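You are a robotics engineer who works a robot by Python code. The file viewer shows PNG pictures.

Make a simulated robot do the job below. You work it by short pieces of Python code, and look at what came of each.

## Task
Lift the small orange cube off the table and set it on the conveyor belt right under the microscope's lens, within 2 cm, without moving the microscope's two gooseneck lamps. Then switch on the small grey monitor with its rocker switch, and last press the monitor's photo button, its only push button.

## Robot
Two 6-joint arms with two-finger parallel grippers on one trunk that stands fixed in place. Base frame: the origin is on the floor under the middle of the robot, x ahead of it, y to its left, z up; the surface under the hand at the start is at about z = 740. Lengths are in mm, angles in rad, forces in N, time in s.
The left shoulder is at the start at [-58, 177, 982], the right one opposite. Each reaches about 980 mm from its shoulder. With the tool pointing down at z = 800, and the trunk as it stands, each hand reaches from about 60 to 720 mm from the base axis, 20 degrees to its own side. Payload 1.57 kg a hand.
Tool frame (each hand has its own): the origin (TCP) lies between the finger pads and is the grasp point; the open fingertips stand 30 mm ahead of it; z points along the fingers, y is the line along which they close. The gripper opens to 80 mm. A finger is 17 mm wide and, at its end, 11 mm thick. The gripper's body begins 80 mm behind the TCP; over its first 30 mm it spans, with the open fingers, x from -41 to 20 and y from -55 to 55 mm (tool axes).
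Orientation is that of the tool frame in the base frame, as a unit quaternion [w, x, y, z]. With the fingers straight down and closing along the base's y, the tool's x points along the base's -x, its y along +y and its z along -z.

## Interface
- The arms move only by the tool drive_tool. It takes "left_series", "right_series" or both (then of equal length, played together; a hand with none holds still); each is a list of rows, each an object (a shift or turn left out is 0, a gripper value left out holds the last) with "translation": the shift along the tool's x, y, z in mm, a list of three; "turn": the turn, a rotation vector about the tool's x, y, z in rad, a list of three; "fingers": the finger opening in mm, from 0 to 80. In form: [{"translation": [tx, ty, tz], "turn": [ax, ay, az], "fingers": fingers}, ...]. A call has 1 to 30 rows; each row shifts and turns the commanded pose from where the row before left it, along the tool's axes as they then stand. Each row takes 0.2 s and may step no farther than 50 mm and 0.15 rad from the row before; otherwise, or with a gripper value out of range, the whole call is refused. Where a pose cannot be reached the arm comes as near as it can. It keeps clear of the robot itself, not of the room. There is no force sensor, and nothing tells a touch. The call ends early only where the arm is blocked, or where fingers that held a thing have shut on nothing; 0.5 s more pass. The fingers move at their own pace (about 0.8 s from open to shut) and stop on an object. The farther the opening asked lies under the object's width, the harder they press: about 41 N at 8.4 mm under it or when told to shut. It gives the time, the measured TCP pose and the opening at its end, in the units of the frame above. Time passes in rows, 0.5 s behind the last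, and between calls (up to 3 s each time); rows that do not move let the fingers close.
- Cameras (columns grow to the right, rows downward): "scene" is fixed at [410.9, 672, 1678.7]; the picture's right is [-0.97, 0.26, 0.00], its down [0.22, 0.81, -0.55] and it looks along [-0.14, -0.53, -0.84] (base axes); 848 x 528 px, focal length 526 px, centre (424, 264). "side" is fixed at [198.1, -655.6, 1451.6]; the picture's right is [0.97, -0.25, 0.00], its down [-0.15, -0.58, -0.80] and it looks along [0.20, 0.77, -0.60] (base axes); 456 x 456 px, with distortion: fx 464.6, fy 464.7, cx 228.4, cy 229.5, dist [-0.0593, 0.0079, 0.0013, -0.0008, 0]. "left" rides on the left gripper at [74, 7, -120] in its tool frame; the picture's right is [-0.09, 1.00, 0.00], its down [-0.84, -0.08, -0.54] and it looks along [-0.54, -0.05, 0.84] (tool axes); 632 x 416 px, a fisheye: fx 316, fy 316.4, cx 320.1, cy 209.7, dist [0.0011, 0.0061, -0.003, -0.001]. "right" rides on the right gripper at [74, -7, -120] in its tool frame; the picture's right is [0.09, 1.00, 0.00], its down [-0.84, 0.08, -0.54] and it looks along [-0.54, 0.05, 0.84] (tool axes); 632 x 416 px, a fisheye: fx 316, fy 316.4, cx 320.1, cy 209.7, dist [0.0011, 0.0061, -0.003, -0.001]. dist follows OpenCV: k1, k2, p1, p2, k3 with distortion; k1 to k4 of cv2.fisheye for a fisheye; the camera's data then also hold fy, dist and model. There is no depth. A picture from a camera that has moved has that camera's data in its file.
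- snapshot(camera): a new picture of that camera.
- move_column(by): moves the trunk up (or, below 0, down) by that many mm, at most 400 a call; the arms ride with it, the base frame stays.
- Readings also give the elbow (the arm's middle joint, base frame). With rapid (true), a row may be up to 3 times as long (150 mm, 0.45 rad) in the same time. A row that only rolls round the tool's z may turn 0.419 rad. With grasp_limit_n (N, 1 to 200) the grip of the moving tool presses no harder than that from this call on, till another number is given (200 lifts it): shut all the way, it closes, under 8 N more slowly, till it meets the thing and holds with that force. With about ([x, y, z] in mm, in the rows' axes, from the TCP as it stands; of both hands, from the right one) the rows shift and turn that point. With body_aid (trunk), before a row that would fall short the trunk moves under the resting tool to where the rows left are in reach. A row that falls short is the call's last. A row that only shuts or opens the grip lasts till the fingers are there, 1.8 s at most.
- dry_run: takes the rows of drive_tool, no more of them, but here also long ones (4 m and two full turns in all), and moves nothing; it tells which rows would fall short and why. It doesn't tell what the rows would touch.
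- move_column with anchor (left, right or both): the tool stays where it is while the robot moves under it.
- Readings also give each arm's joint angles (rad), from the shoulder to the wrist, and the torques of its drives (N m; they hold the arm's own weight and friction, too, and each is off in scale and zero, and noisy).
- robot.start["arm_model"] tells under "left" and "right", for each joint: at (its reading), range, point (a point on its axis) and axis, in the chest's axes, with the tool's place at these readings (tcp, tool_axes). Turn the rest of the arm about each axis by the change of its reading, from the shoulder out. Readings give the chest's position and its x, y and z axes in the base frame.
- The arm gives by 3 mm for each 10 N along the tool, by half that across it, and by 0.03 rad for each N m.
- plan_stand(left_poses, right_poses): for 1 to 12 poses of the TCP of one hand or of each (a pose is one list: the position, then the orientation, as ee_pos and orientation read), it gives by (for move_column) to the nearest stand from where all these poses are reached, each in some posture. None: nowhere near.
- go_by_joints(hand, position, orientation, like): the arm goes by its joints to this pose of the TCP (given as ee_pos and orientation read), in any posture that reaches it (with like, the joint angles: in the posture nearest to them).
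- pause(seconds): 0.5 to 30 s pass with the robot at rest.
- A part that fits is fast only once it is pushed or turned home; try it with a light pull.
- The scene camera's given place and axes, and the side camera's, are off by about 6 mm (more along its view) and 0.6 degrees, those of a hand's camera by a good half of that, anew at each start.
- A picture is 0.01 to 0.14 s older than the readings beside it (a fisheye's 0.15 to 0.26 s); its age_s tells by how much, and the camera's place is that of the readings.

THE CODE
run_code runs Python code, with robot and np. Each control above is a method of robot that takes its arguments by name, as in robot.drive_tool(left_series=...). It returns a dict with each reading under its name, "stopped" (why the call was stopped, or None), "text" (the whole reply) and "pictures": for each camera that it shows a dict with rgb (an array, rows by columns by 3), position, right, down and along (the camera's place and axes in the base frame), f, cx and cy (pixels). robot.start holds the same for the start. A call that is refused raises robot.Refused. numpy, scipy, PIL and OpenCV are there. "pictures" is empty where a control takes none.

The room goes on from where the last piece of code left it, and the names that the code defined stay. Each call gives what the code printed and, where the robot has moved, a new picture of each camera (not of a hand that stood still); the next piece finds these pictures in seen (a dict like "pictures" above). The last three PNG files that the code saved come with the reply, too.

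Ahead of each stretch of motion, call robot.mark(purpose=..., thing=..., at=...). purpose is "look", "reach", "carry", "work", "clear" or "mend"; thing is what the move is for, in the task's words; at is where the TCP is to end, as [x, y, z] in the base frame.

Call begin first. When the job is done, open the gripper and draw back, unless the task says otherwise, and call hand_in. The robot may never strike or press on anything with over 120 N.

Request:
begin()

```text
The code runs in /workdir/runs/start0.
t: 0.0
left_ee_pos: [387.8, 430.6, 1023.4]
left_orientation: [0.0, -0.001, 1.0, 0.0]
left_finger_gap: 79.9
left_joint angles: [0.564, 0.175, 0.0, 1.609, 0.08, 1.443, -0.569]
left_joint torques: [-1.58, -11.3, -2.16, -13.75, -0.08, 0.13, 0.01]
left_elbow: [43.9, 206.3, 1308.2]
right_ee_pos: [481.4, -314.5, 1111.4]
right_orientation: [0.0, 0.0, 1.0, 0.0]
right_finger_gap: 79.8
right_joint angles: [0.279, 0.293, 0.0, 1.258, 0.042, 1.426, -0.281]
right_joint torques: [0.62, -19.31, -0.75, -10.45, 0.07, 0.07, -0.17]
right_elbow: [84.4, -202.7, 1292.6]
trunk travel left (down, up): [-265.0, 63.0]
chest position: [-87.7, -0.7, 986.0]
chest axes: [[0.9887, -0.0002, -0.1499], [0.0002, 1.0, 0.0], [0.1499, 0.0, 0.9887]]
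at 0 s; pictures: scene, right, left, side
```

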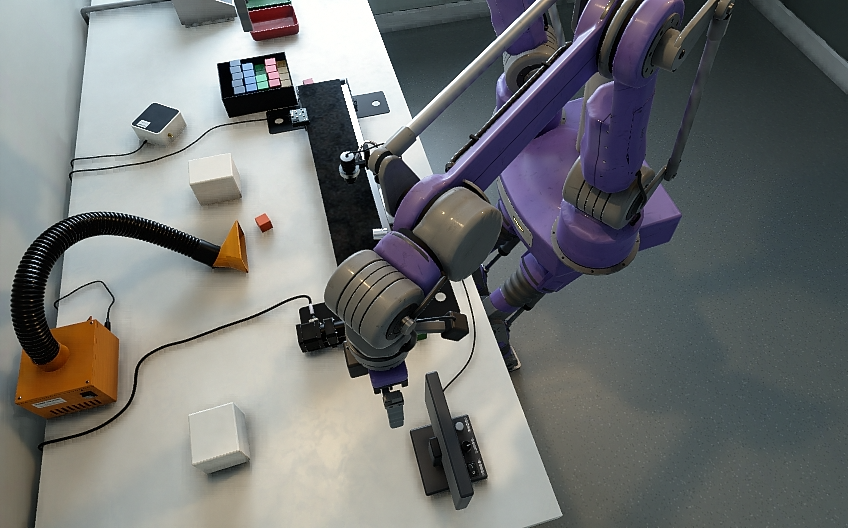

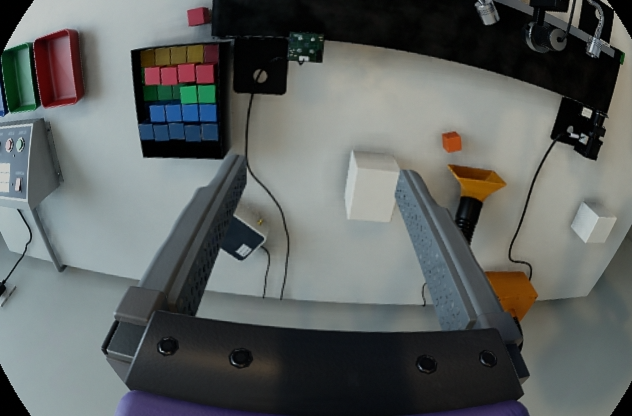

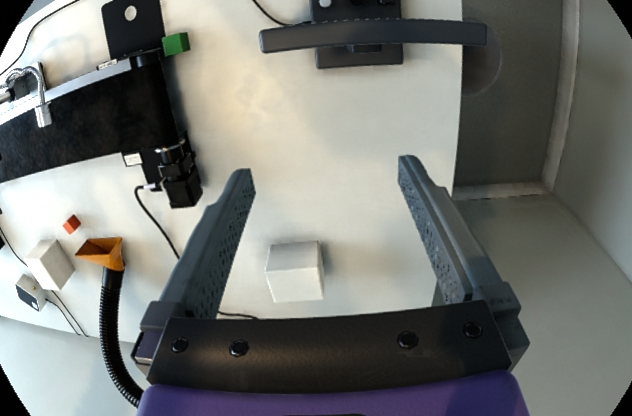

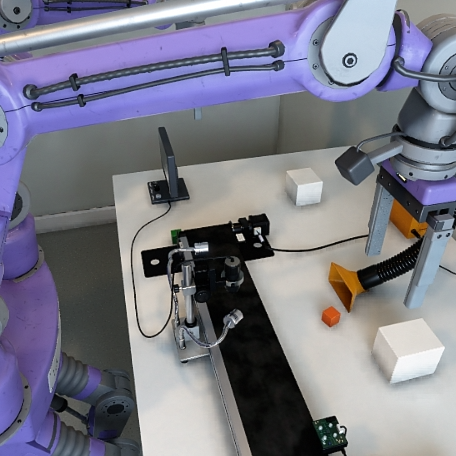

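```python
from PIL import Image
import cv2, json
S=robot.start
print(S.keys())
for k,v in S.items():
    if k!='pictures': print(k,v)
P=S['pictures']
for k,v in P.items():
    print(k,{a:b for a,b in v.items() if a!='rgb'})
def crop(p,box,sc,name):
    im=Image.fromarray(np.asarray(p['rgb'],dtype=np.uint8)).crop(box)
    im=im.resize((int(im.width*sc),int(im.height*sc)),Image.LANCZOS); im.save(name)
crop(P['scene'],(300,100,500,300),5,'a.png')
crop(P['side'],(130,200,290,380),6,'b.png')
crop(P['scene'],(380,350,530,528),6,'c.png')
```

```text
dict_keys(['stopped', 'text', 't', 'left_ee_pos', 'left_orientation', 'left_finger_gap', 'left_joint angles', 'left_joint torques', 'left_elbow', 'right_ee_pos', 'right_orientation', 'right_finger_gap', 'right_joint angles', 'right_joint torques', 'right_elbow', 'trunk travel left (down, up)', 'chest position', 'chest axes', 'pictures', 'arm_model'])
stopped None
text t: 0.0
left_ee_pos: [387.8, 430.6, 1023.4]
left_orientation: [0.0, -0.001, 1.0, 0.0]
left_finger_gap: 79.9
left_joint angles: [0.564, 0.175, 0.0, 1.609, 0.08, 1.443, -0.569]
left_joint torques: [-1.58, -11.3, -2.16, -13.75, -0.08, 0.13, 0.01]
left_elbow: [43.9, 206.3, 1308.2]
right_ee_pos: [481.4, -314.5, 1111.4]
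right_orientation: [0.0, 0.0, 1.0, 0.0]
right_finger_gap: 79.8
right_joint angles: [0.279, 0.293, 0.0, 1.258, 0.042, 1.426, -0.281]
right_joint torques: [0.62, -19.31, -0.75, -10.45, 0.07, 0.07, -0.17]
right_elbow: [84.4, -202.7, 1292.6]
trunk travel left (down, up): [-265.0, 63.0]
chest position: [-87.7, -0.7, 986.0]
chest axes: [[0.9887, -0.0002, -0.1499], [0.0002, 1.0, 0.0], [0.1499, 0.0, 0.9887]]
t 0.0
left_ee_pos [387.8, 430.6, 1023.4]
left_orientation [0.0, -0.001, 1.0, 0.0]
left_finger_gap 79.9
left_joint angles [0.564, 0.175, 0.0, 1.609, 0.08, 1.443, -0.569]
left_joint torques [-1.58, -11.3, -2.16, -13.75, -0.08, 0.13, 0.01]
left_elbow [43.9, 206.3, 1308.2]
right_ee_pos [481.4, -314.5, 1111.4]
right_orientation [0.0, 0.0, 1.0, 0.0]
right_finger_gap 79.8
right_joint angles [0.279, 0.293, 0.0, 1.258, 0.042, 1.426, -0.281]
right_joint torques [0.62, -19.31, -0.75, -10.45, 0.07, 0.07, -0.17]
right_elbow [84.4, -202.7, 1292.6]
trunk travel left (down, up) [-265.0, 63.0]
chest position [-87.7, -0.7, 986.0]
chest axes [[0.9887, -0.0002, -0.1499], [0.0002, 1.0, 0.0], [0.1499, 0.0, 0.9887]]
arm_model {'left': {'at': [0.56409, 0.17383, 0.0, 1.60954, 0.08098, 1.44356, -0.5695], 'range': [[-2.25147, 2.25147], [-0.90757, 1.46608], [0.0, 0.0], [0.48869, 2.9147], [-2.86234, 2.86234], [-2.00713, 2.00713], [-3.00197, 3.00197]], 'point': [[30.0, 176.6, -161.9], [30.0, 176.6, 0.0], [45.0, 186.1, 101.4], [80.1, 208.3, 338.0], [347.7, 377.6, 325.7], [432.2, 431.0, 325.7], [441.9, 431.0, 261.5]], 'axis': [[0.0, 0.0, 1.0], [0.0, 0.0, 0.0], [0.0, 0.0, 0.0], [0.0, 0.0, 0.0], [-0.8451, -0.5347, 0.0], [-0.5329, 0.8423, -0.0809], [-0.1501, 0.0, 0.9887]], 'slides': [False, False, False, False, False, False, False], 'tcp': [465.2, 431.0, 108.2], 'tool_axes': [[-0.9887, 0.0002, -0.1501], [0.0002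, 1.0, 0.0001], [0.1501, 0.0, -0.9887]]}, 'right': {'at': [0.2789, 0.29374, 0.0, 1.25768, 0.04171, 1.42628, -0.28187], 'range': [[-2.25147, 2.25147], [-0.90757, 1.46608], [0.0, 0.0], [0.48869, 2.9147], [-2.86234, 2.86234], [-2.00713, 2.00713], [-3.00197, 3.00197]], 'point': [[30.0, -176.6, -161.9], [30.0, -176.6, 0.0], [58.7, -184.8, 98.6], [125.5, -203.9, 328.5], [415.3, -286.9, 426.1], [511.4, -314.4, 426.1], [521.2, -314.4, 361.8]], 'axis': [[0.0, 0.0, -1.0], [0.0, 0.0, 0.0], [0.0, 0.0, 0.0], [0.0, 0.0, 0.0], [0.9614, -0.2753, 0.0], [0.275, 0.9605, 0.0417], [0.1499, 0.0, -0.9887]], 'slides': [False, False, False, False, False, False, False], 'tcp': [544.4, -314.4, 208.6], 'tool_axes': [[-0.9887, 0.0001, -0.1499], [0.0001, 1.0, 0.0], [0.1499, 0.0, -0.9887]]}}
scene {'position': array([ 410.9,  672. , 1678.7]), 'right': array([-0.9656,  0.26  ,  0.    ]), 'down': array([ 0.2178,  0.8088, -0.5462]), 'along': array([-0.142 , -0.5274, -0.8376]), 'f': 525.6, 'cx': 424.0, 'cy': 264.0, 'age_s': 0.049}
right {'position': array([ 408.2, -322.1, 1231.2]), 'right': array([-9.330e-02,  9.957e-01,  6.000e-04]), 'down': array([0.8366, 0.0781, 0.5422]), 'along': array([ 0.5398,  0.0511, -0.8402]), 'f': 316.0, 'cx': 320.1, 'cy': 209.7, 'fy': 316.4, 'dist': array([ 0.0011,  0.0061, -0.003 , -0.001 ]), 'model': 'fisheye', 'age_s': 0.197}
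left {'position': array([ 314.8,  436.9, 1144.8]), 'right': array([ 9.300e-02,  9.956e-01, -6.000e-04]), 'down': array([ 0.8362, -0.0779,  0.5429]), 'along': array([ 0.5405, -0.051 , -0.8398]), 'f': 316.0, 'cx': 320.1, 'cy': 209.7, 'fy': 316.4, 'dist': array([ 0.0011,  0.0061, -0.003 , -0.001 ]), 'model': 'fisheye', 'age_s': 0.247}
side {'position': array([ 198.1, -655.6, 1451.6]), 'right': array([ 0.9695, -0.2453,  0.    ]), 'down': array([-0.1479, -0.5846, -0.7977]), 'along': array([ 0.1957,  0.7733, -0.603 ]), 'f': 464.6, 'cx': 228.4, 'cy': 229.5, 'fy': 464.7, 'dist': array([-0.0593,  0.0079,  0.0013, -0.0008,  0.    ]), 'model': 'radial', 'age_s': 0.046}
at 0 s; pictures: a.png, b.png, c.png
```

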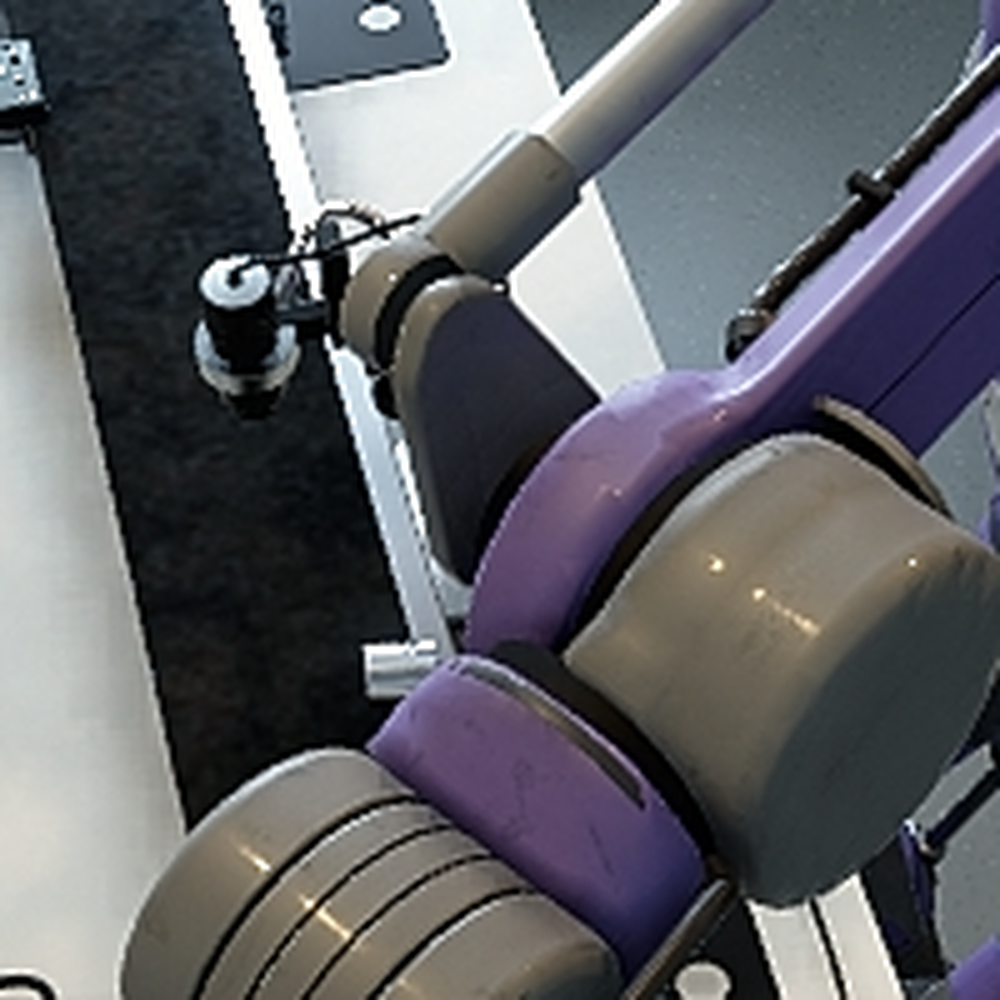

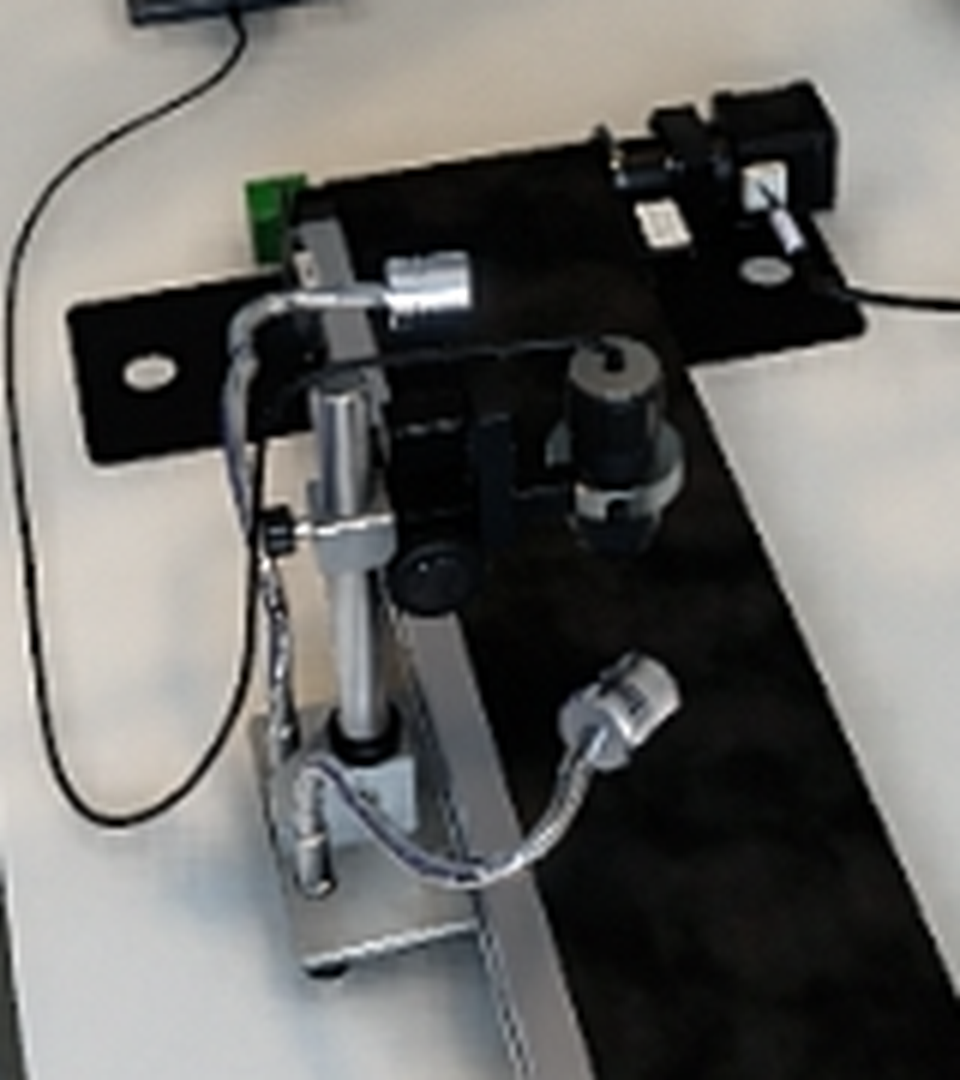

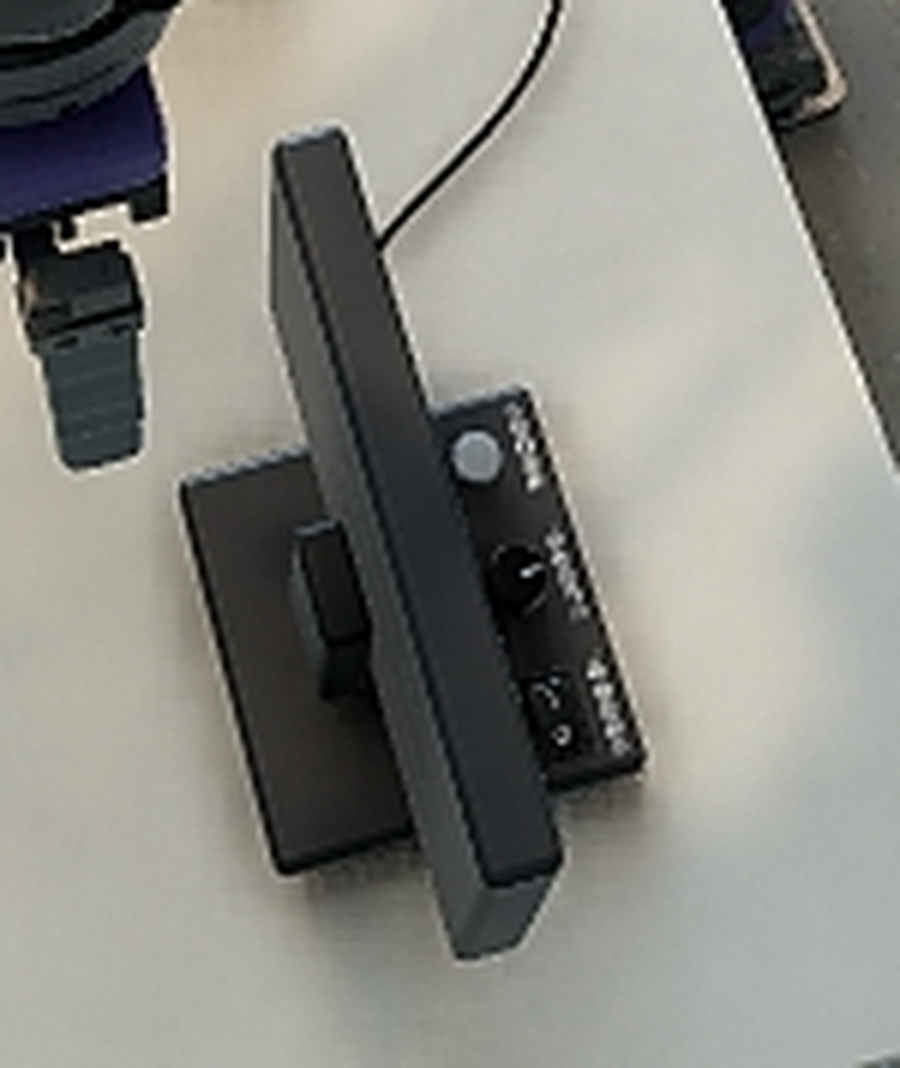

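```python
from scipy.spatial.transform import Rotation as Rot
from PIL import ImageDraw
def Rc(p): return np.stack([p['right'],p['down'],p['along']],1).astype(float)
def Kmat(p): return np.array([[p['f'],0,p['cx']],[0,p.get('fy',p['f']),p['cy']],[0,0,1.]])
def ray(p,u,v):
    pt=np.array([[[u,v]]],float); K=Kmat(p)
    m=p.get('model')
    if m=='fisheye':
        x=(u-p['cx'])/p['f']; y=(v-p['cy'])/p['fy']; td=np.hypot(x,y); k=p['dist']; t=td
        for _ in range(20):
            t=td/(1+k[0]*t**2+k[1]*t**4+k[2]*t**6+k[3]*t**8)
        d=np.array([np.sin(t)*x/max(td,1e-9),np.sin(t)*y/max(td,1e-9),np.cos(t)])
    elif m=='radial':
        n=cv2.undistortPoints(pt,K,np.array(p['dist'],float))[0,0]; d=np.array([n[0],n[1],1])
    else: d=np.array([(u-p['cx'])/p['f'],(v-p['cy'])/p['f'],1])
    d=Rc(p)@d; return np.array(p['position'],float), d/np.linalg.norm(d)
def proj(p,X):
    c=np.linalg.solve(Rc(p),np.array(X,float)-p['position']); m=p.get('model')
    if m=='fisheye':
        r=np.hypot(c[0],c[1]); t=np.arctan2(r,c[2]); k=p['dist']; td=t*(1+k[0]*t**2+k[1]*t**4+k[2]*t**6+k[3]*t**8)
        return np.array([p['cx']+p['f']*td*c[0]/r,p['cy']+p['fy']*td*c[1]/r])
    if m=='radial':
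        return cv2.projectPoints(c.reshape(1,3),np.zeros(3),np.zeros(3),Kmat(p),np.array(p['dist'],float))[0].ravel()
    return np.array([p['cx']+p['f']*c[0]/c[2],p['cy']+p['f']*c[1]/c[2]])
def onz(p,u,v,z):
    o,d=ray(p,u,v); return o+d*(z-o[2])/d[2]
def tri(*obs):
    A=np.zeros((3,3));b=np.zeros(3);rs=[]
    for p,u,v in obs:
        o,d=ray(p,u,v);M=np.eye(3)-np.outer(d,d);A+=M;b+=M@o;rs.append((o,M))
    X=np.linalg.solve(A,b); return X.round(1),[round(float(np.linalg.norm(M@(X-o))),1) for o,M in rs]
def crop(p,box,sc,name,gamma=1.0,grid=10,pts=None):
    a=np.asarray(p['rgb'],dtype=np.uint8)
    a=(255*(a/255.)**gamma).astype(np.uint8)
    im=Image.fromarray(a).crop(box)
    im=im.resize((int(im.width*sc),int(im.height*sc)),Image.BICUBIC)
    d=ImageDraw.Draw(im)
    if grid:
        for x in range((box[0]//grid+1)*grid,box[2],grid):
            X=(x-box[0]+.5)*sc; d.line([X,0,X,8],fill=(255,255,0)); d.text((X-8,9),str(x),fill=(255,0,0))
        for y in range((box[1]//grid+1)*grid,box[3],grid):
            Y=(y-box[1]+.5)*sc; d.line([0,Y,8,Y],fill=(255,255,0)); d.text((10,Y-5),str(y),fill=(255,0,0))
    if pts is not None:
        for X in pts:
            u,v=proj(p,X); x=(u-box[0]+.5)*sc;y=(v-box[1]+.5)*sc
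            d.ellipse([x-2,y-2,x+2,y+2],fill=(0,255,0))
    im.save(name)
P0=dict(P)
crop(P['right'],(430,0,632,200),5,'a.png',0.7)
crop(P['left'],(0,0,200,280),4,'b.png',0.7)
crop(P['side'],(280,240,456,400),6,'c.png',0.8)
print(tri((P['scene'],263.5,222),(P['side'],330.5,316.5),(P['right'],451.5,141.5),(P['left'],71.5,224)))
for k,uv in dict(scene=(263.5,222),side=(330.5,316.5),right=(451.5,141.5),left=(71.5,224)).items(): print(k,onz(P[k],*uv,752))
```

```text
(array([559.3, -89.6, 754.5]), [17.0, 6.7, 4.3, 11.4])
scene [ 569.00446129 -111.6848814   752.        ]
side [553.06069882 -89.57860351 752.        ]
right [558.61492255 -84.06549727 752.        ]
left [555.69535537 -74.15084235 752.        ]
at 0 s; pictures: a.png, b.png, c.png
```

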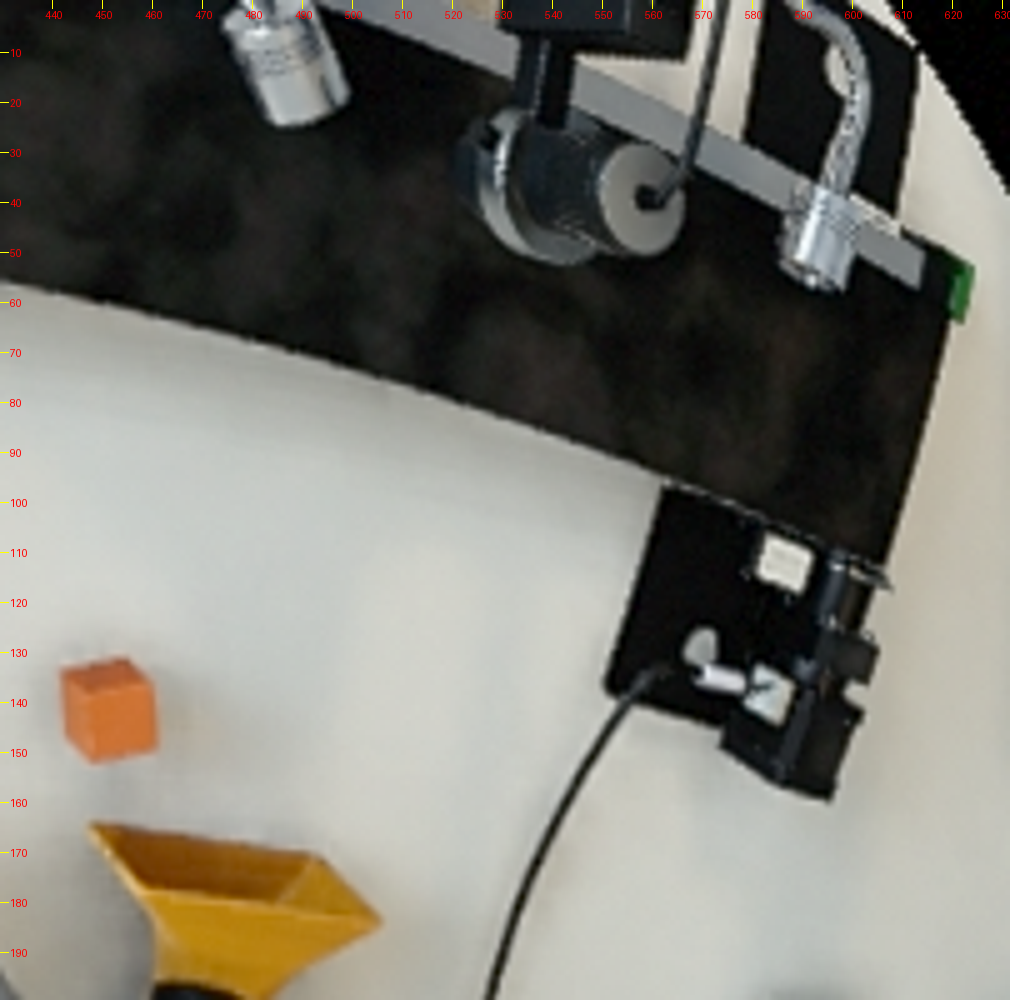

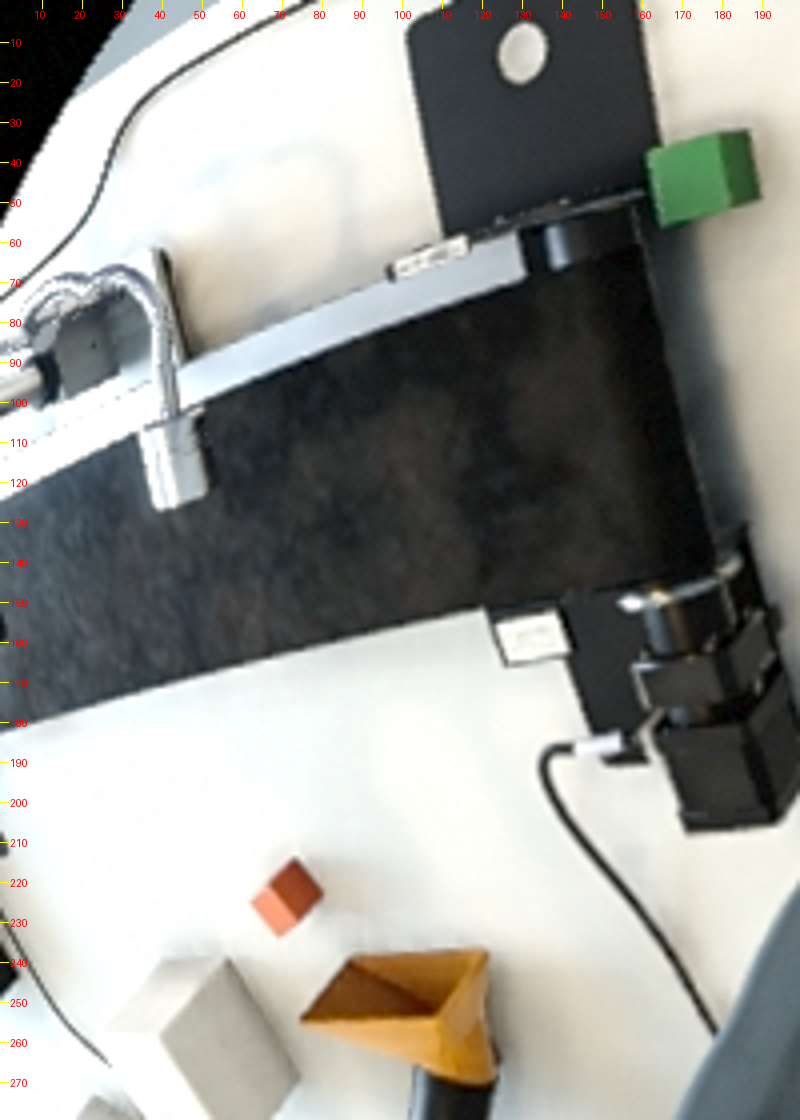

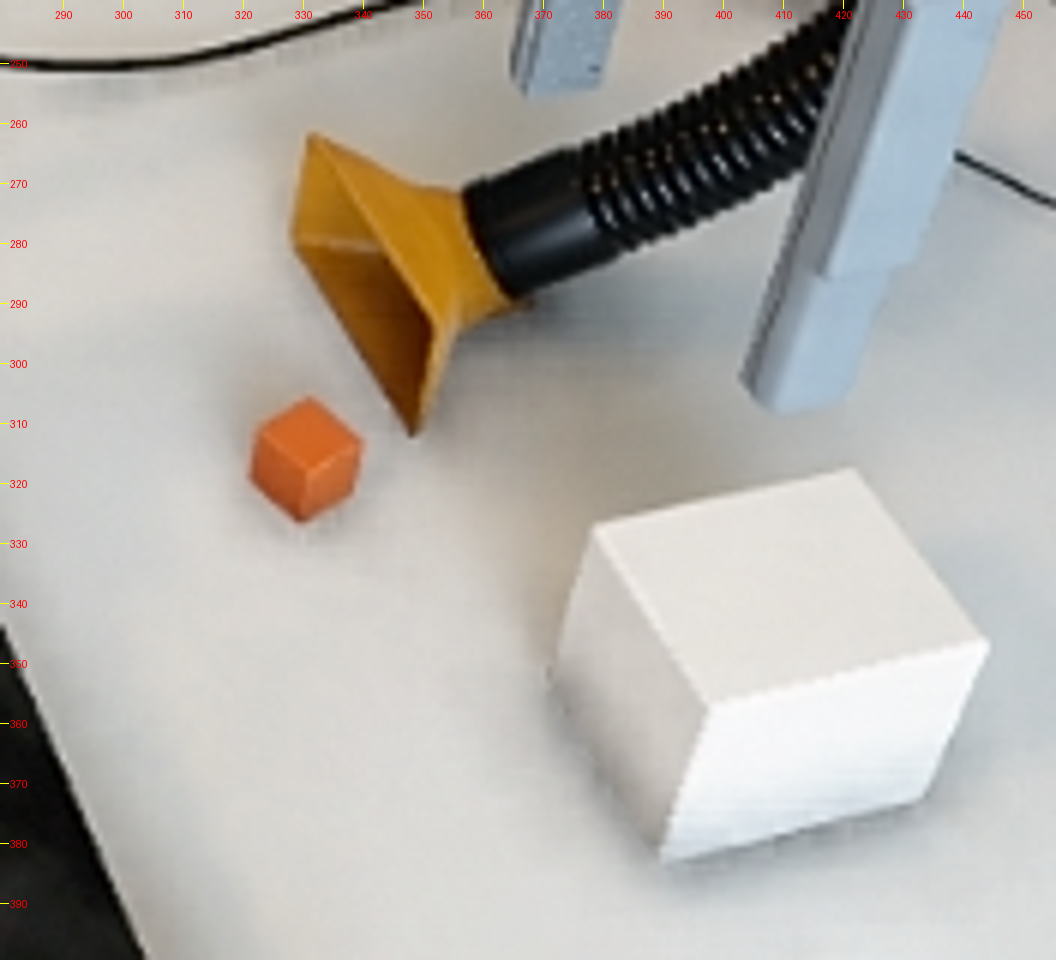

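```python
crop(P['scene'],(170,130,400,290),5,'a.png',0.8)
crop(P['scene'],(170,270,500,528),4,'b.png',0.7)
crop(P['side'],(130,115,340,290),6,'c.png',0.7)
```

```text
at 0 s; pictures: a.png, b.png, c.png
```

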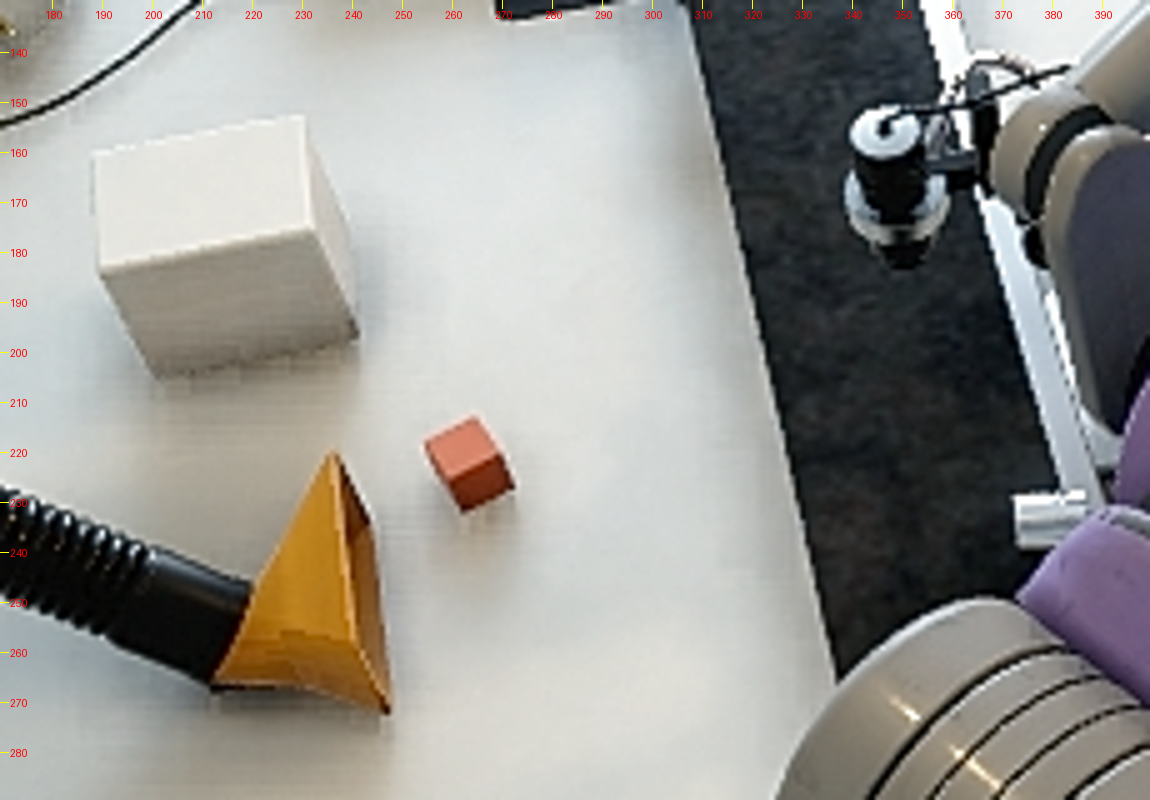

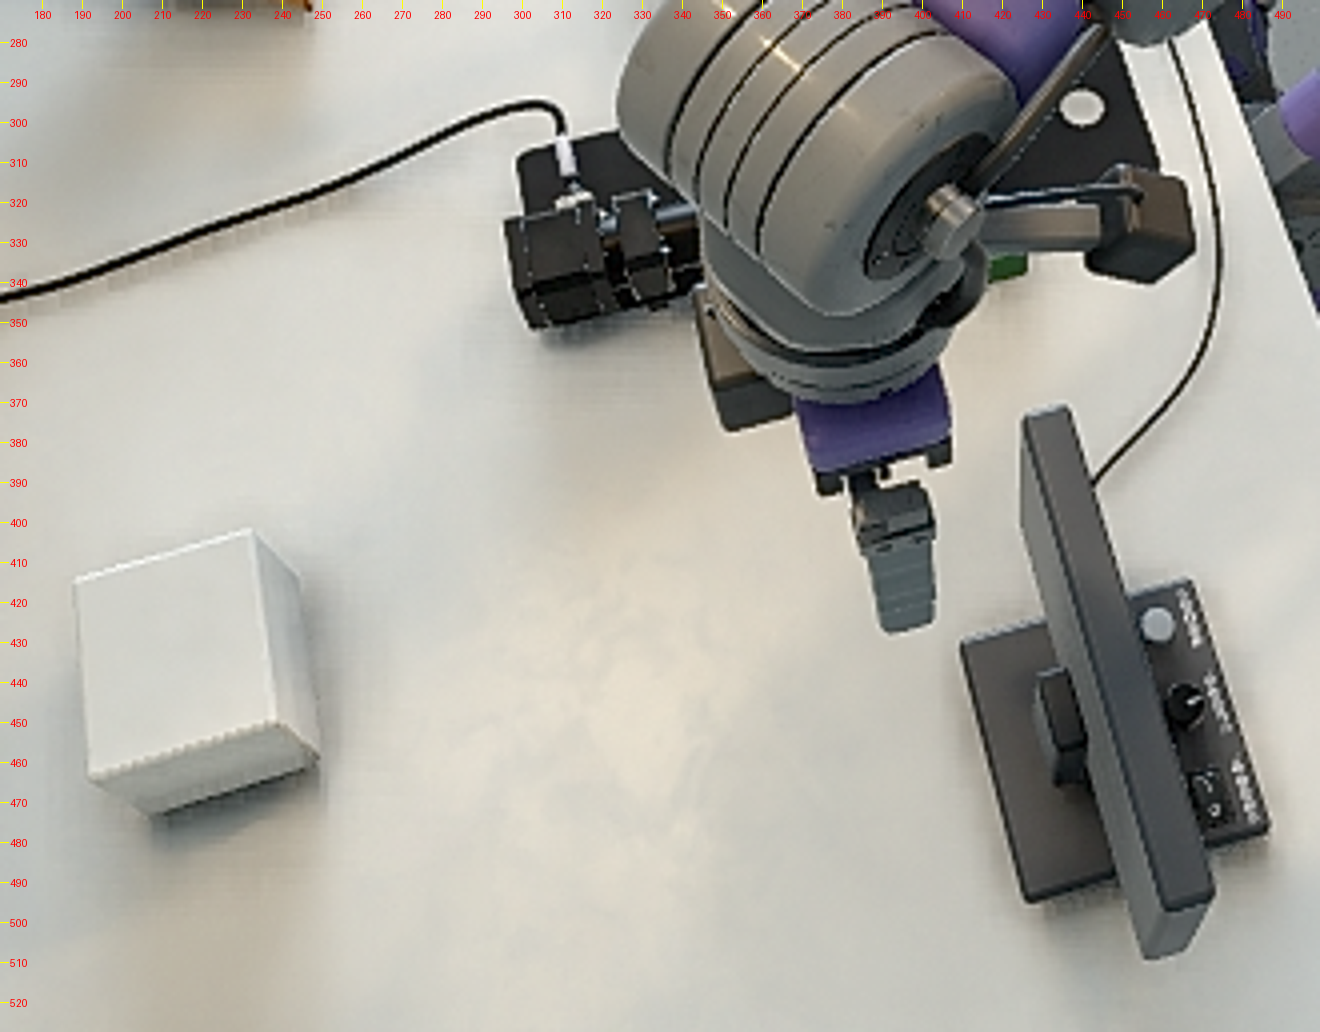

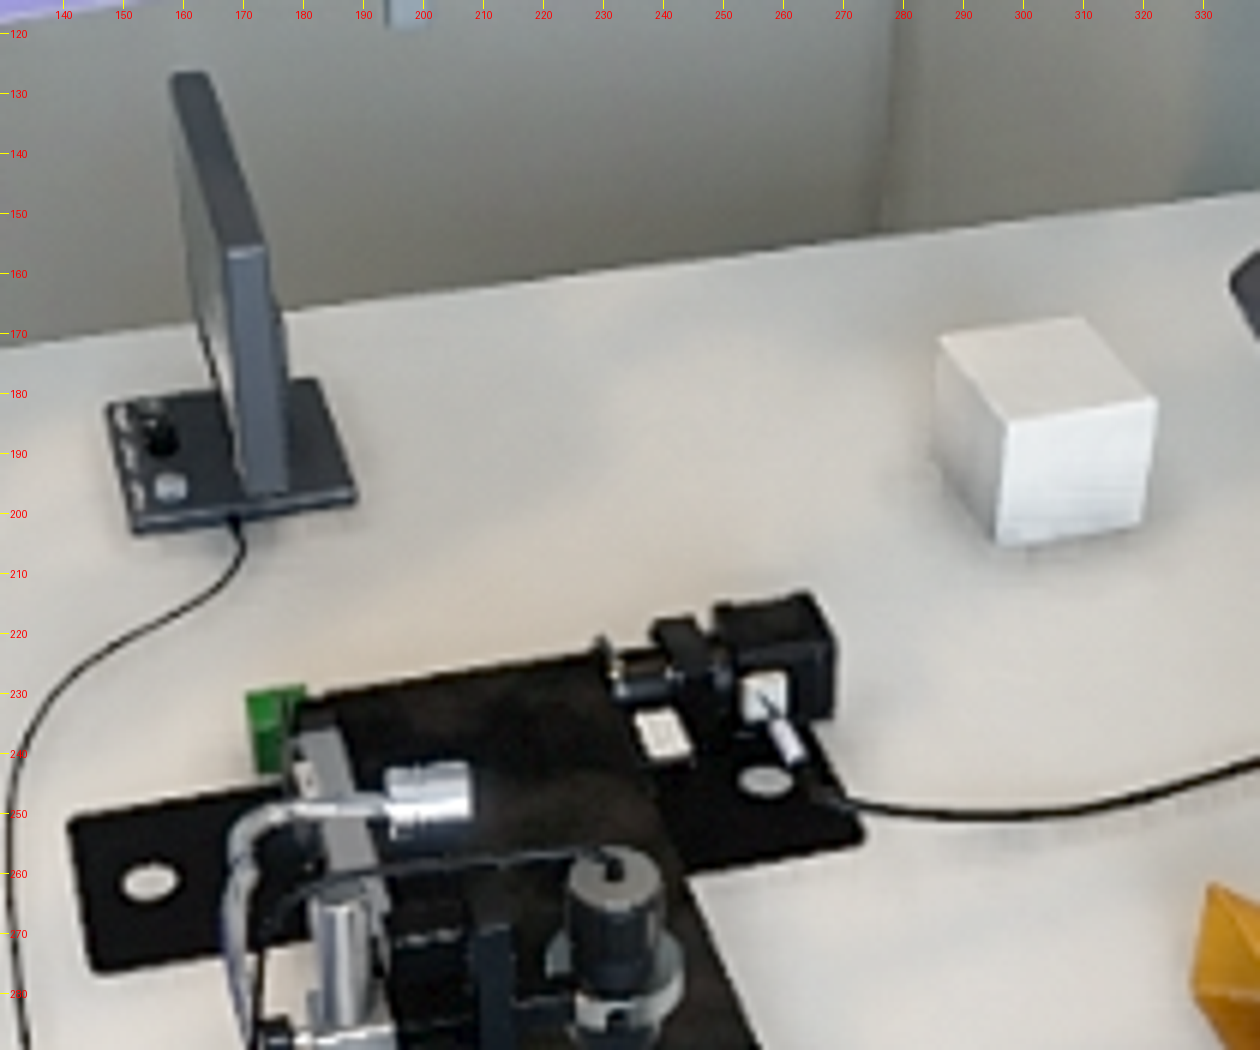

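```python
crop(P['right'],(330,110,632,260),4,'a.png',1.0)
crop(P['left'],(220,0,520,320),4,'b.png',0.8)
crop(P['side'],(160,230,270,370),9,'c.png',0.5)
```

```text
at 0 s; pictures: a.png, b.png, c.png
```

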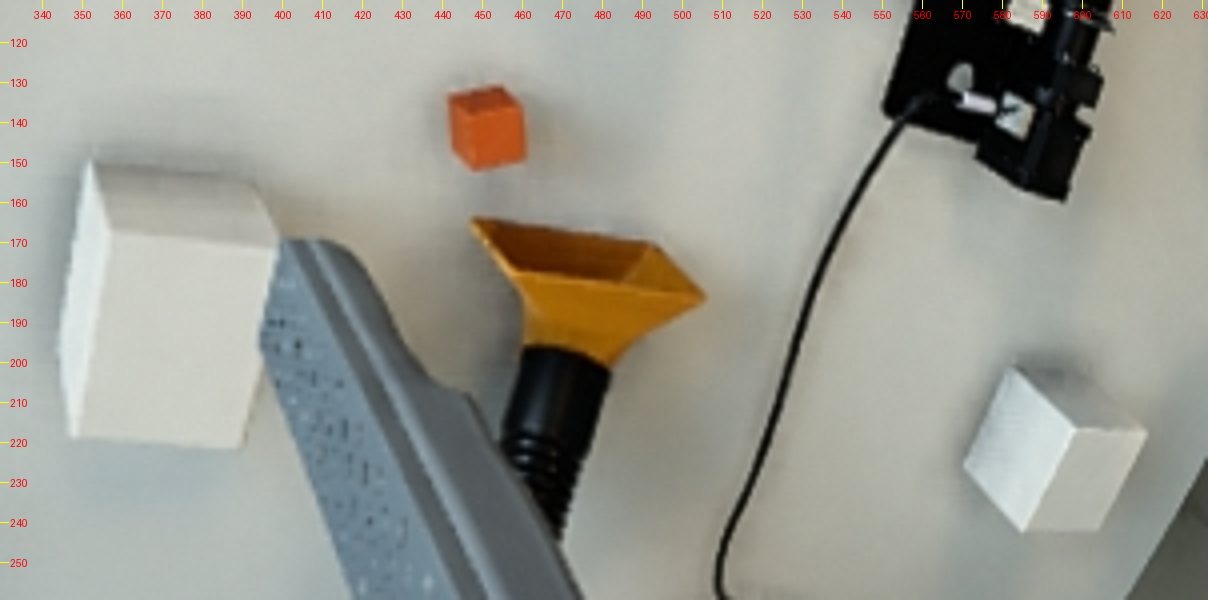

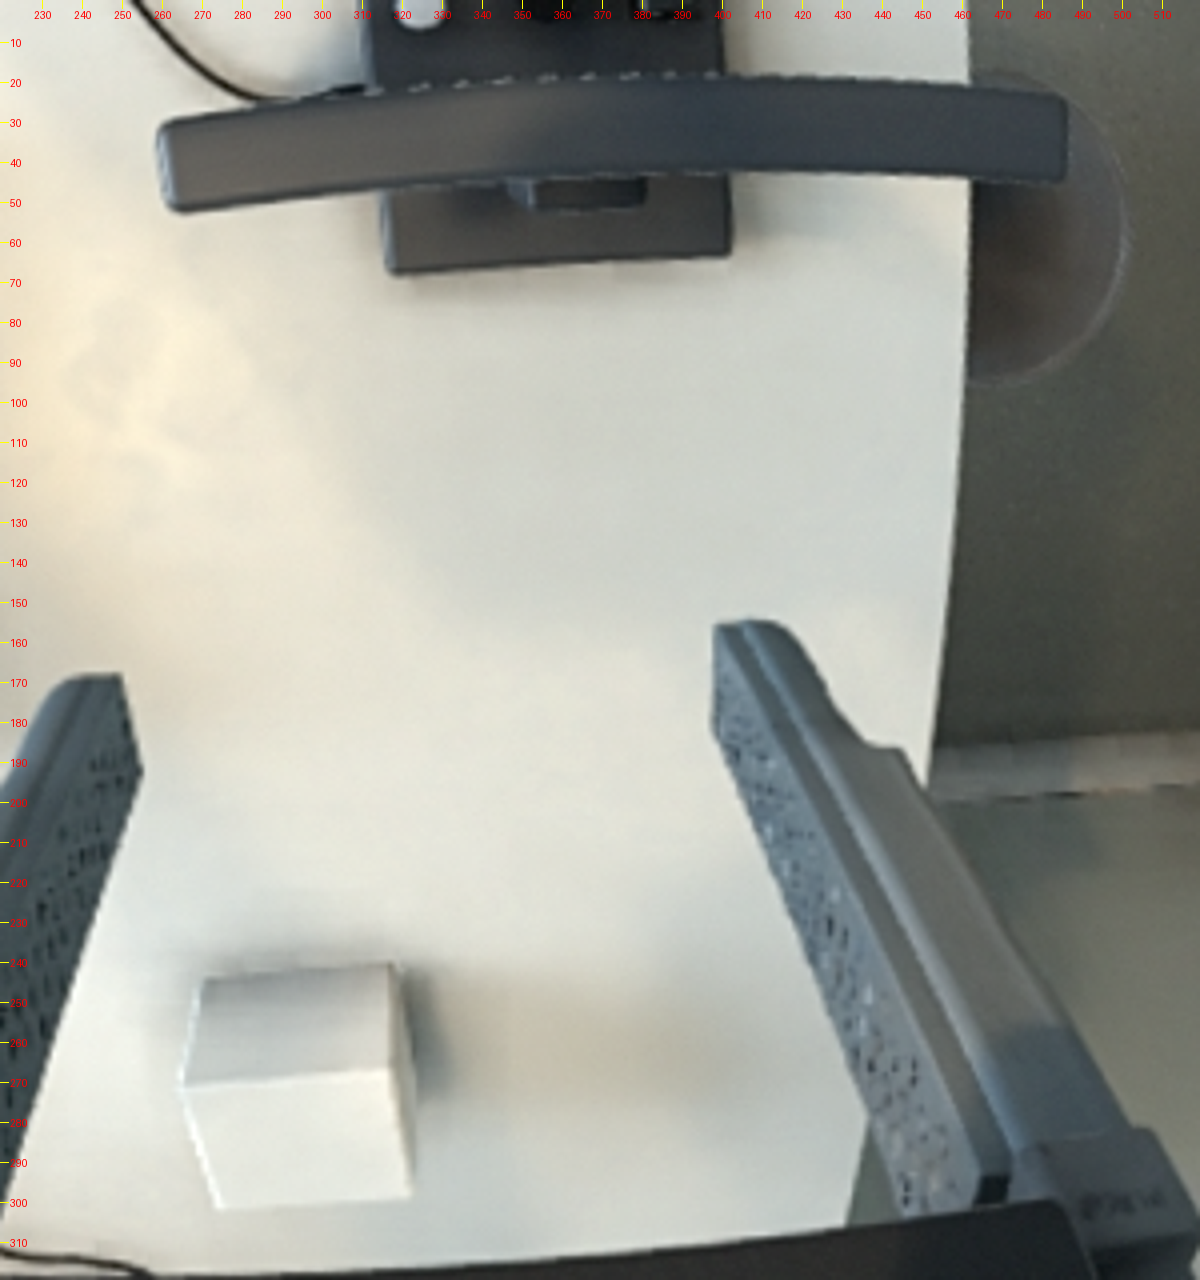

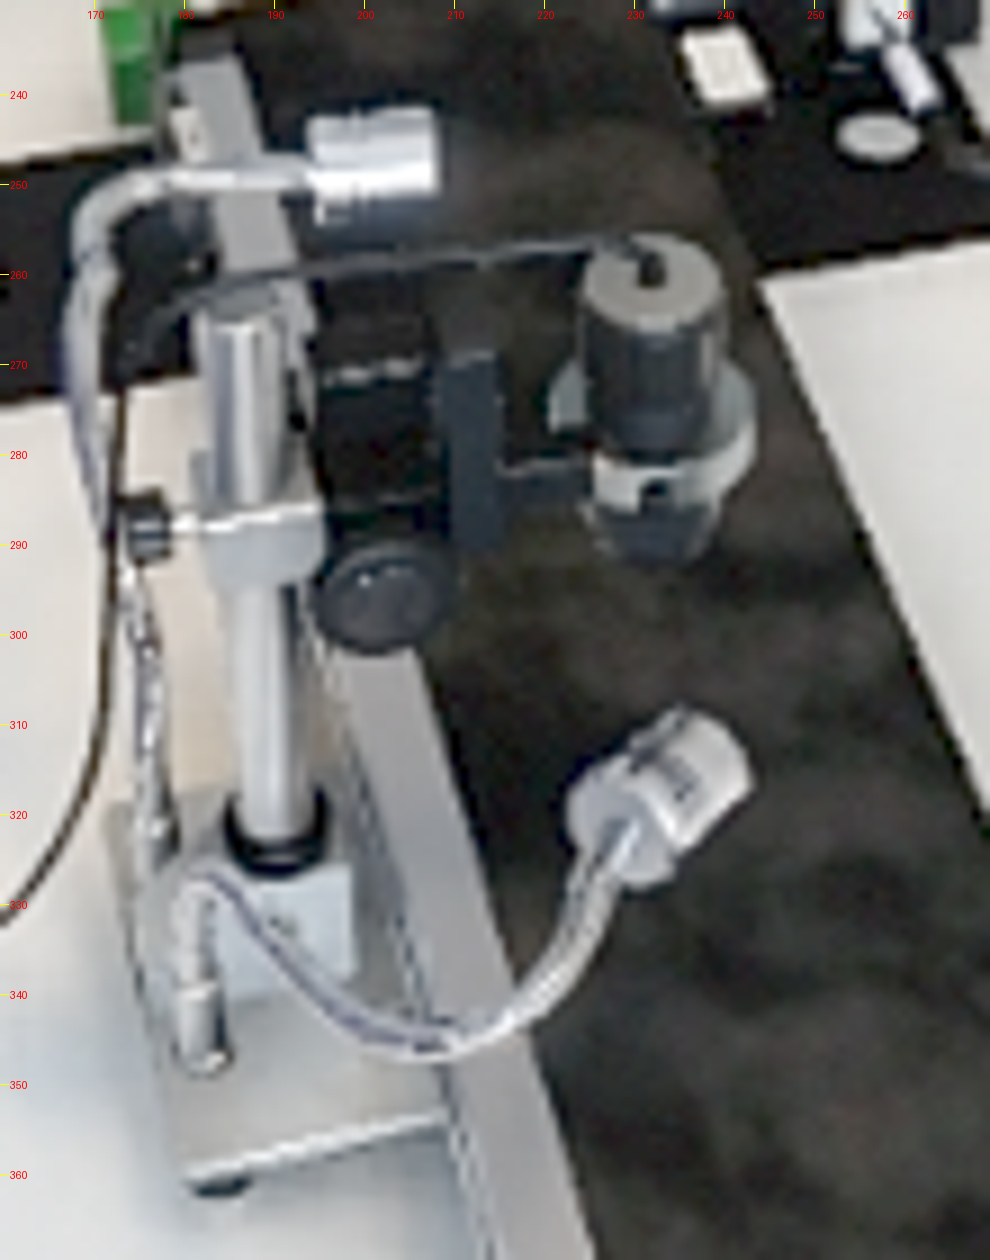

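```python
from scipy.optimize import least_squares
def C(b0,b1,sc): return lambda x,y:(b0+x/sc-.5,b1+y/sc-.5)
s1=C(170,130,5); s2=C(170,270,4); d1=C(280,240,6); d2=C(130,115,6); d3=C(160,230,9); r1=C(330,110,4); r2=C(430,0,5); l1=C(220,0,4); l2=C(0,0,4)
F={
'A--':dict(scene=s1(304,116),side=d1(711,708),right=r1(110,233)),
'A+-':dict(scene=s1(92,155),side=d1(989,643),right=r1(70,436)),
'A++':dict(scene=s1(101,271),side=d1(852,468),right=r1(243,448)),
'A-+':dict(scene=s1(313,228),side=d1(594,526),right=r1(279,243),left=l2(160,1034)),
'Ab--':dict(side=d1(662,862),right=r1(91,160)),
'Ab-+':dict(scene=s1(359,338),side=d1(550,680),left=l2(228,958)),
'B--':dict(scene=s2(252,529),side=d2(1008,422),left=l1(181,1086),right=r1(1074,430)),
'B+-':dict(scene=s2(75,580),side=d2(1157,399),left=l1(218,1209),right=r1(1024,530)),
'B++':dict(scene=s2(89,778),side=d2(1082,317),left=l1(412,1196),right=r1(1099,528)),
'B-+':dict(scene=s2(277,721),side=d2(937,337),left=l1(388,1068),right=r1(1146,431)),
'Bb--':dict(side=d2(997,546),left=l1(201,980),right=r1(1013,368)),
'Bb-+':dict(scene=s2(320,760),left=l1(396,962)),
'Ft-':dict(scene=s1(334,452),side=d1(440,325),right=r1(513,275),left=l2(301,1021)),
'Ft+':dict(side=d1(312,133),right=r1(706,297),left=l2(441,1019)),
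'Fb+':dict(scene=s1(389,714),side=d1(292,241),right=r1(655,243),left=l2(487,950)),
'Fb-':dict(scene=s1(371,522),side=d1(414,436),right=r1(471,217),left=l2(352,957)),
'hole':dict(scene=s2(1082,107),side=d2(150,881),left=l2(522,53)),
'mtop':dict(scene=s1(885,133),side=d3(652,280),right=r2(642,198)),
'photo':dict(scene=s2(1157,623),side=d2(171,484)),
'f+-':dict(scene=s2(961,645),side=d2(357,489),left=l1(389,273)),
'f++':dict(scene=s2(1027,902),side=d2(317,378),left=l1(732,254)),
'f--':dict(scene=s2(1191,579),side=d2(132,520)),
'f-+':dict(scene=s2(1270,826),side=d2(106,403)),
'm+-':dict(scene=s2(1022,416),side=d2(266,248),left=l1(172,213)),
'm--':dict(scene=s2(1068,404),side=d2(228,251),left=l1(159,123)),
'm++':dict(scene=s2(1163,911),side=d2(206,72),left=l1(1066,182)),
'm-+':dict(scene=s2(1214,897),side=d2(171,74),left=l1(1067,94)),
'cube':dict(scene=s1(469,464),side=d1(306,460),right=r2(109,710),left=l2(287,897)),
'label':dict(side=d2(663,733),right=r2(785,562),left=l2(532,636)),
'lampL':dict(side=d3(374,152),right=r2(820,240),left=l2(173,463),scene=s1(1055,520)),
}
def Rq(q): return Rot.from_quat([q[1],q[2],q[3],q[0]]).as_matrix()
def tw(st,h,v): return np.array(st[h+'_ee_pos'])+Rq(st[h+'_orientation'])@np.array(v,float)
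known=[('side',tw(S,'right',[0,40,30]),d1(565,95),1.5),('side',tw(S,'right',[0,-49,29]),d1(815,408),2),('scene',tw(S,'left',[0,49,29]),s2(909,630),1.5),
('left',tw(S,'left',[0,-40,30]),l1(131.5,722),2),('left',tw(S,'left',[0,40,30]),l1(713,677),2),('right',tw(S,'right',[0,40,30]),r1(270,292),2)]
for c,X,uv,w in known: print(c,proj(P0[c],X),uv)
cams=['scene','side','left','right']
def adj(p,x):
    q=dict(p); R=Rot.from_rotvec(x[3:]).as_matrix()@Rc(p); q['position']=p['position']+x[:3]; q['right'],q['down'],q['along']=R.T; return q
names=list(F)
X0=np.array([tri(*[(P0[c],*uv) for c,uv in F[n].items()])[0] for n in names])
def res(x):
    Q={c:adj(P0[c],x[6*i:6*i+6]) for i,c in enumerate(cams)}; r=[]
    for i,c in enumerate(cams):
        s=1 if i<2 else .55
        r+=list(x[6*i:6*i+3]/(5*s))+list(x[6*i+3:6*i+6]/(0.008*s))
    X=x[24:].reshape(-1,3)
    for n,Xi in zip(names,X):
        for c,uv in F[n].items(): r+=list((proj(Q[c],Xi)-uv)/0.6)
        if n[:2] in('Ab','Bb'): r.append((Xi[2]-740)/2)
    for c,Xi,uv,w in known: r+=list((proj(Q[c],Xi)-uv)/w)
    return np.array(r)
sol=least_squares(res,np.r_[np.zeros(24),X0.ravel()],loss='soft_l1',x_scale='jac')
x=sol.x; Q={c:adj(P0[c],x[6*i:6*i+6]) for i,c in enumerate(cams)}; corr={c:x[6*i:6*i+6].copy() for i,c in enumerate(cams)}
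np.set_printoptions(suppress=True,precision=3)
print(x[:24].reshape(4,6))
for n in names: print(n,*tri(*[(Q[c],*uv) for c,uv in F[n].items()]))
for c,X,uv,w in known: print(c,proj(Q[c],X),uv)
```

```text
side [374.18429243 254.21613207] (373.6666666666667, 255.33333333333334)
side [413.34985498 304.24419492] (415.33333333333337, 307.5)
scene [402.59306955 429.20352922] (396.75, 427.0)
left [248.2896165 177.6418442] (252.375, 180.0)
left [395.61096118 165.11334307] (397.75, 168.75)
right [394.66038645 179.68291016] (397.0, 182.5)
[[ -3.28   -3.006 -14.623   0.009   0.002  -0.006]
 [  1.386   2.514  -1.58    0.001   0.001  -0.003]
 [ -3.722  -0.28    2.959  -0.007  -0.002  -0.002]
 [ -0.597  -0.314  -0.078  -0.005   0.003   0.001]]
A-- [ 596.3 -252.   812.5] [0.5, 0.3, 0.5]
A+- [ 687.4 -253.3  811.8] [0.2, 0.5, 0.6]
A++ [ 686.  -182.6  812.3] [0.3, 0.5, 0.6]
A-+ [ 596.7 -184.7  810.1] [1.1, 2.6, 2.7, 1.4]
Ab-- [ 597.8 -252.5  739.3] [0.6, 0.6]
Ab-+ [ 597.9 -183.6  740.3] [0.5, 0.4, 0.7]
B-- [636.7 317.9 805.1] [0.6, 0.6, 0.9, 1.5]
B+- [707.2 319.7 806. ] [0.7, 0.7, 0.8, 0.7]
B++ [704.5 400.7 805. ] [0.6, 1.4, 0.5, 1.7]
B-+ [632.9 398.1 803.9] [0.2, 0.7, 0.2, 0.7]
Bb-- [636.4 317.6 740.8] [0.9, 0.6, 1.2]
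Bb-+ [633.2 399.7 740.7] [0.4, 0.4]
Ft- [603.1 -76.6 791.7] [0.5, 0.3, 1.1, 0.7]
Ft+ [602.3  24.5 791.3] [0.3, 0.3, 0.1]
Fb+ [601.8  23.1 740.1] [1.5, 0.5, 1.0, 0.6]
Fb- [602.1 -77.4 739.7] [0.4, 0.1, 0.2, 0.5]
hole [235.4 182.2 739.4] [0.3, 0.4, 0.5]
mtop [356.2 -64.9 923. ] [0.3, 0.3, 0.1]
photo [278.4 441.1 753.7] [0.0, 0.0]
f+- [361.8 425.4 747. ] [0.7, 0.3, 0.7]
f++ [361.7 532.5 745.4] [0.3, 0.2, 0.4]
f-- [257.6 425.2 747.5] [0.2, 0.2]
f-+ [257.7 531.1 747.6] [0.1, 0.1]
m+- [324.9 388.5 896.5] [0.3, 0.6, 0.7]
m-- [307.4 388.6 897.3] [0.7, 0.9, 0.3]
m++ [325.2 569.9 896.2] [0.6, 0.9, 0.6]
m-+ [307.4 570.  896.8] [0.3, 0.4, 0.7]
cube [555.4 -87.8 751.9] [0.4, 0.2, 0.2, 0.3]
label [434.5 160.2 790. ] [0.3, 0.1, 0.2]
lampL [328.5  76.7 847.5] [1.0, 1.5, 1.2, 1.7]
side [373.602 254.519] (373.6666666666667, 255.33333333333334)
side [413.126 304.798] (415.33333333333337, 307.5)
scene [396.93 424.36] (396.75, 427.0)
left [253.357 180.233] (252.375, 180.0)
left [397.127 168.305] (397.75, 168.75)
right [396.026 182.215] (397.0, 182.5)
at 0 s; pictures: none, as the robot has not moved
```

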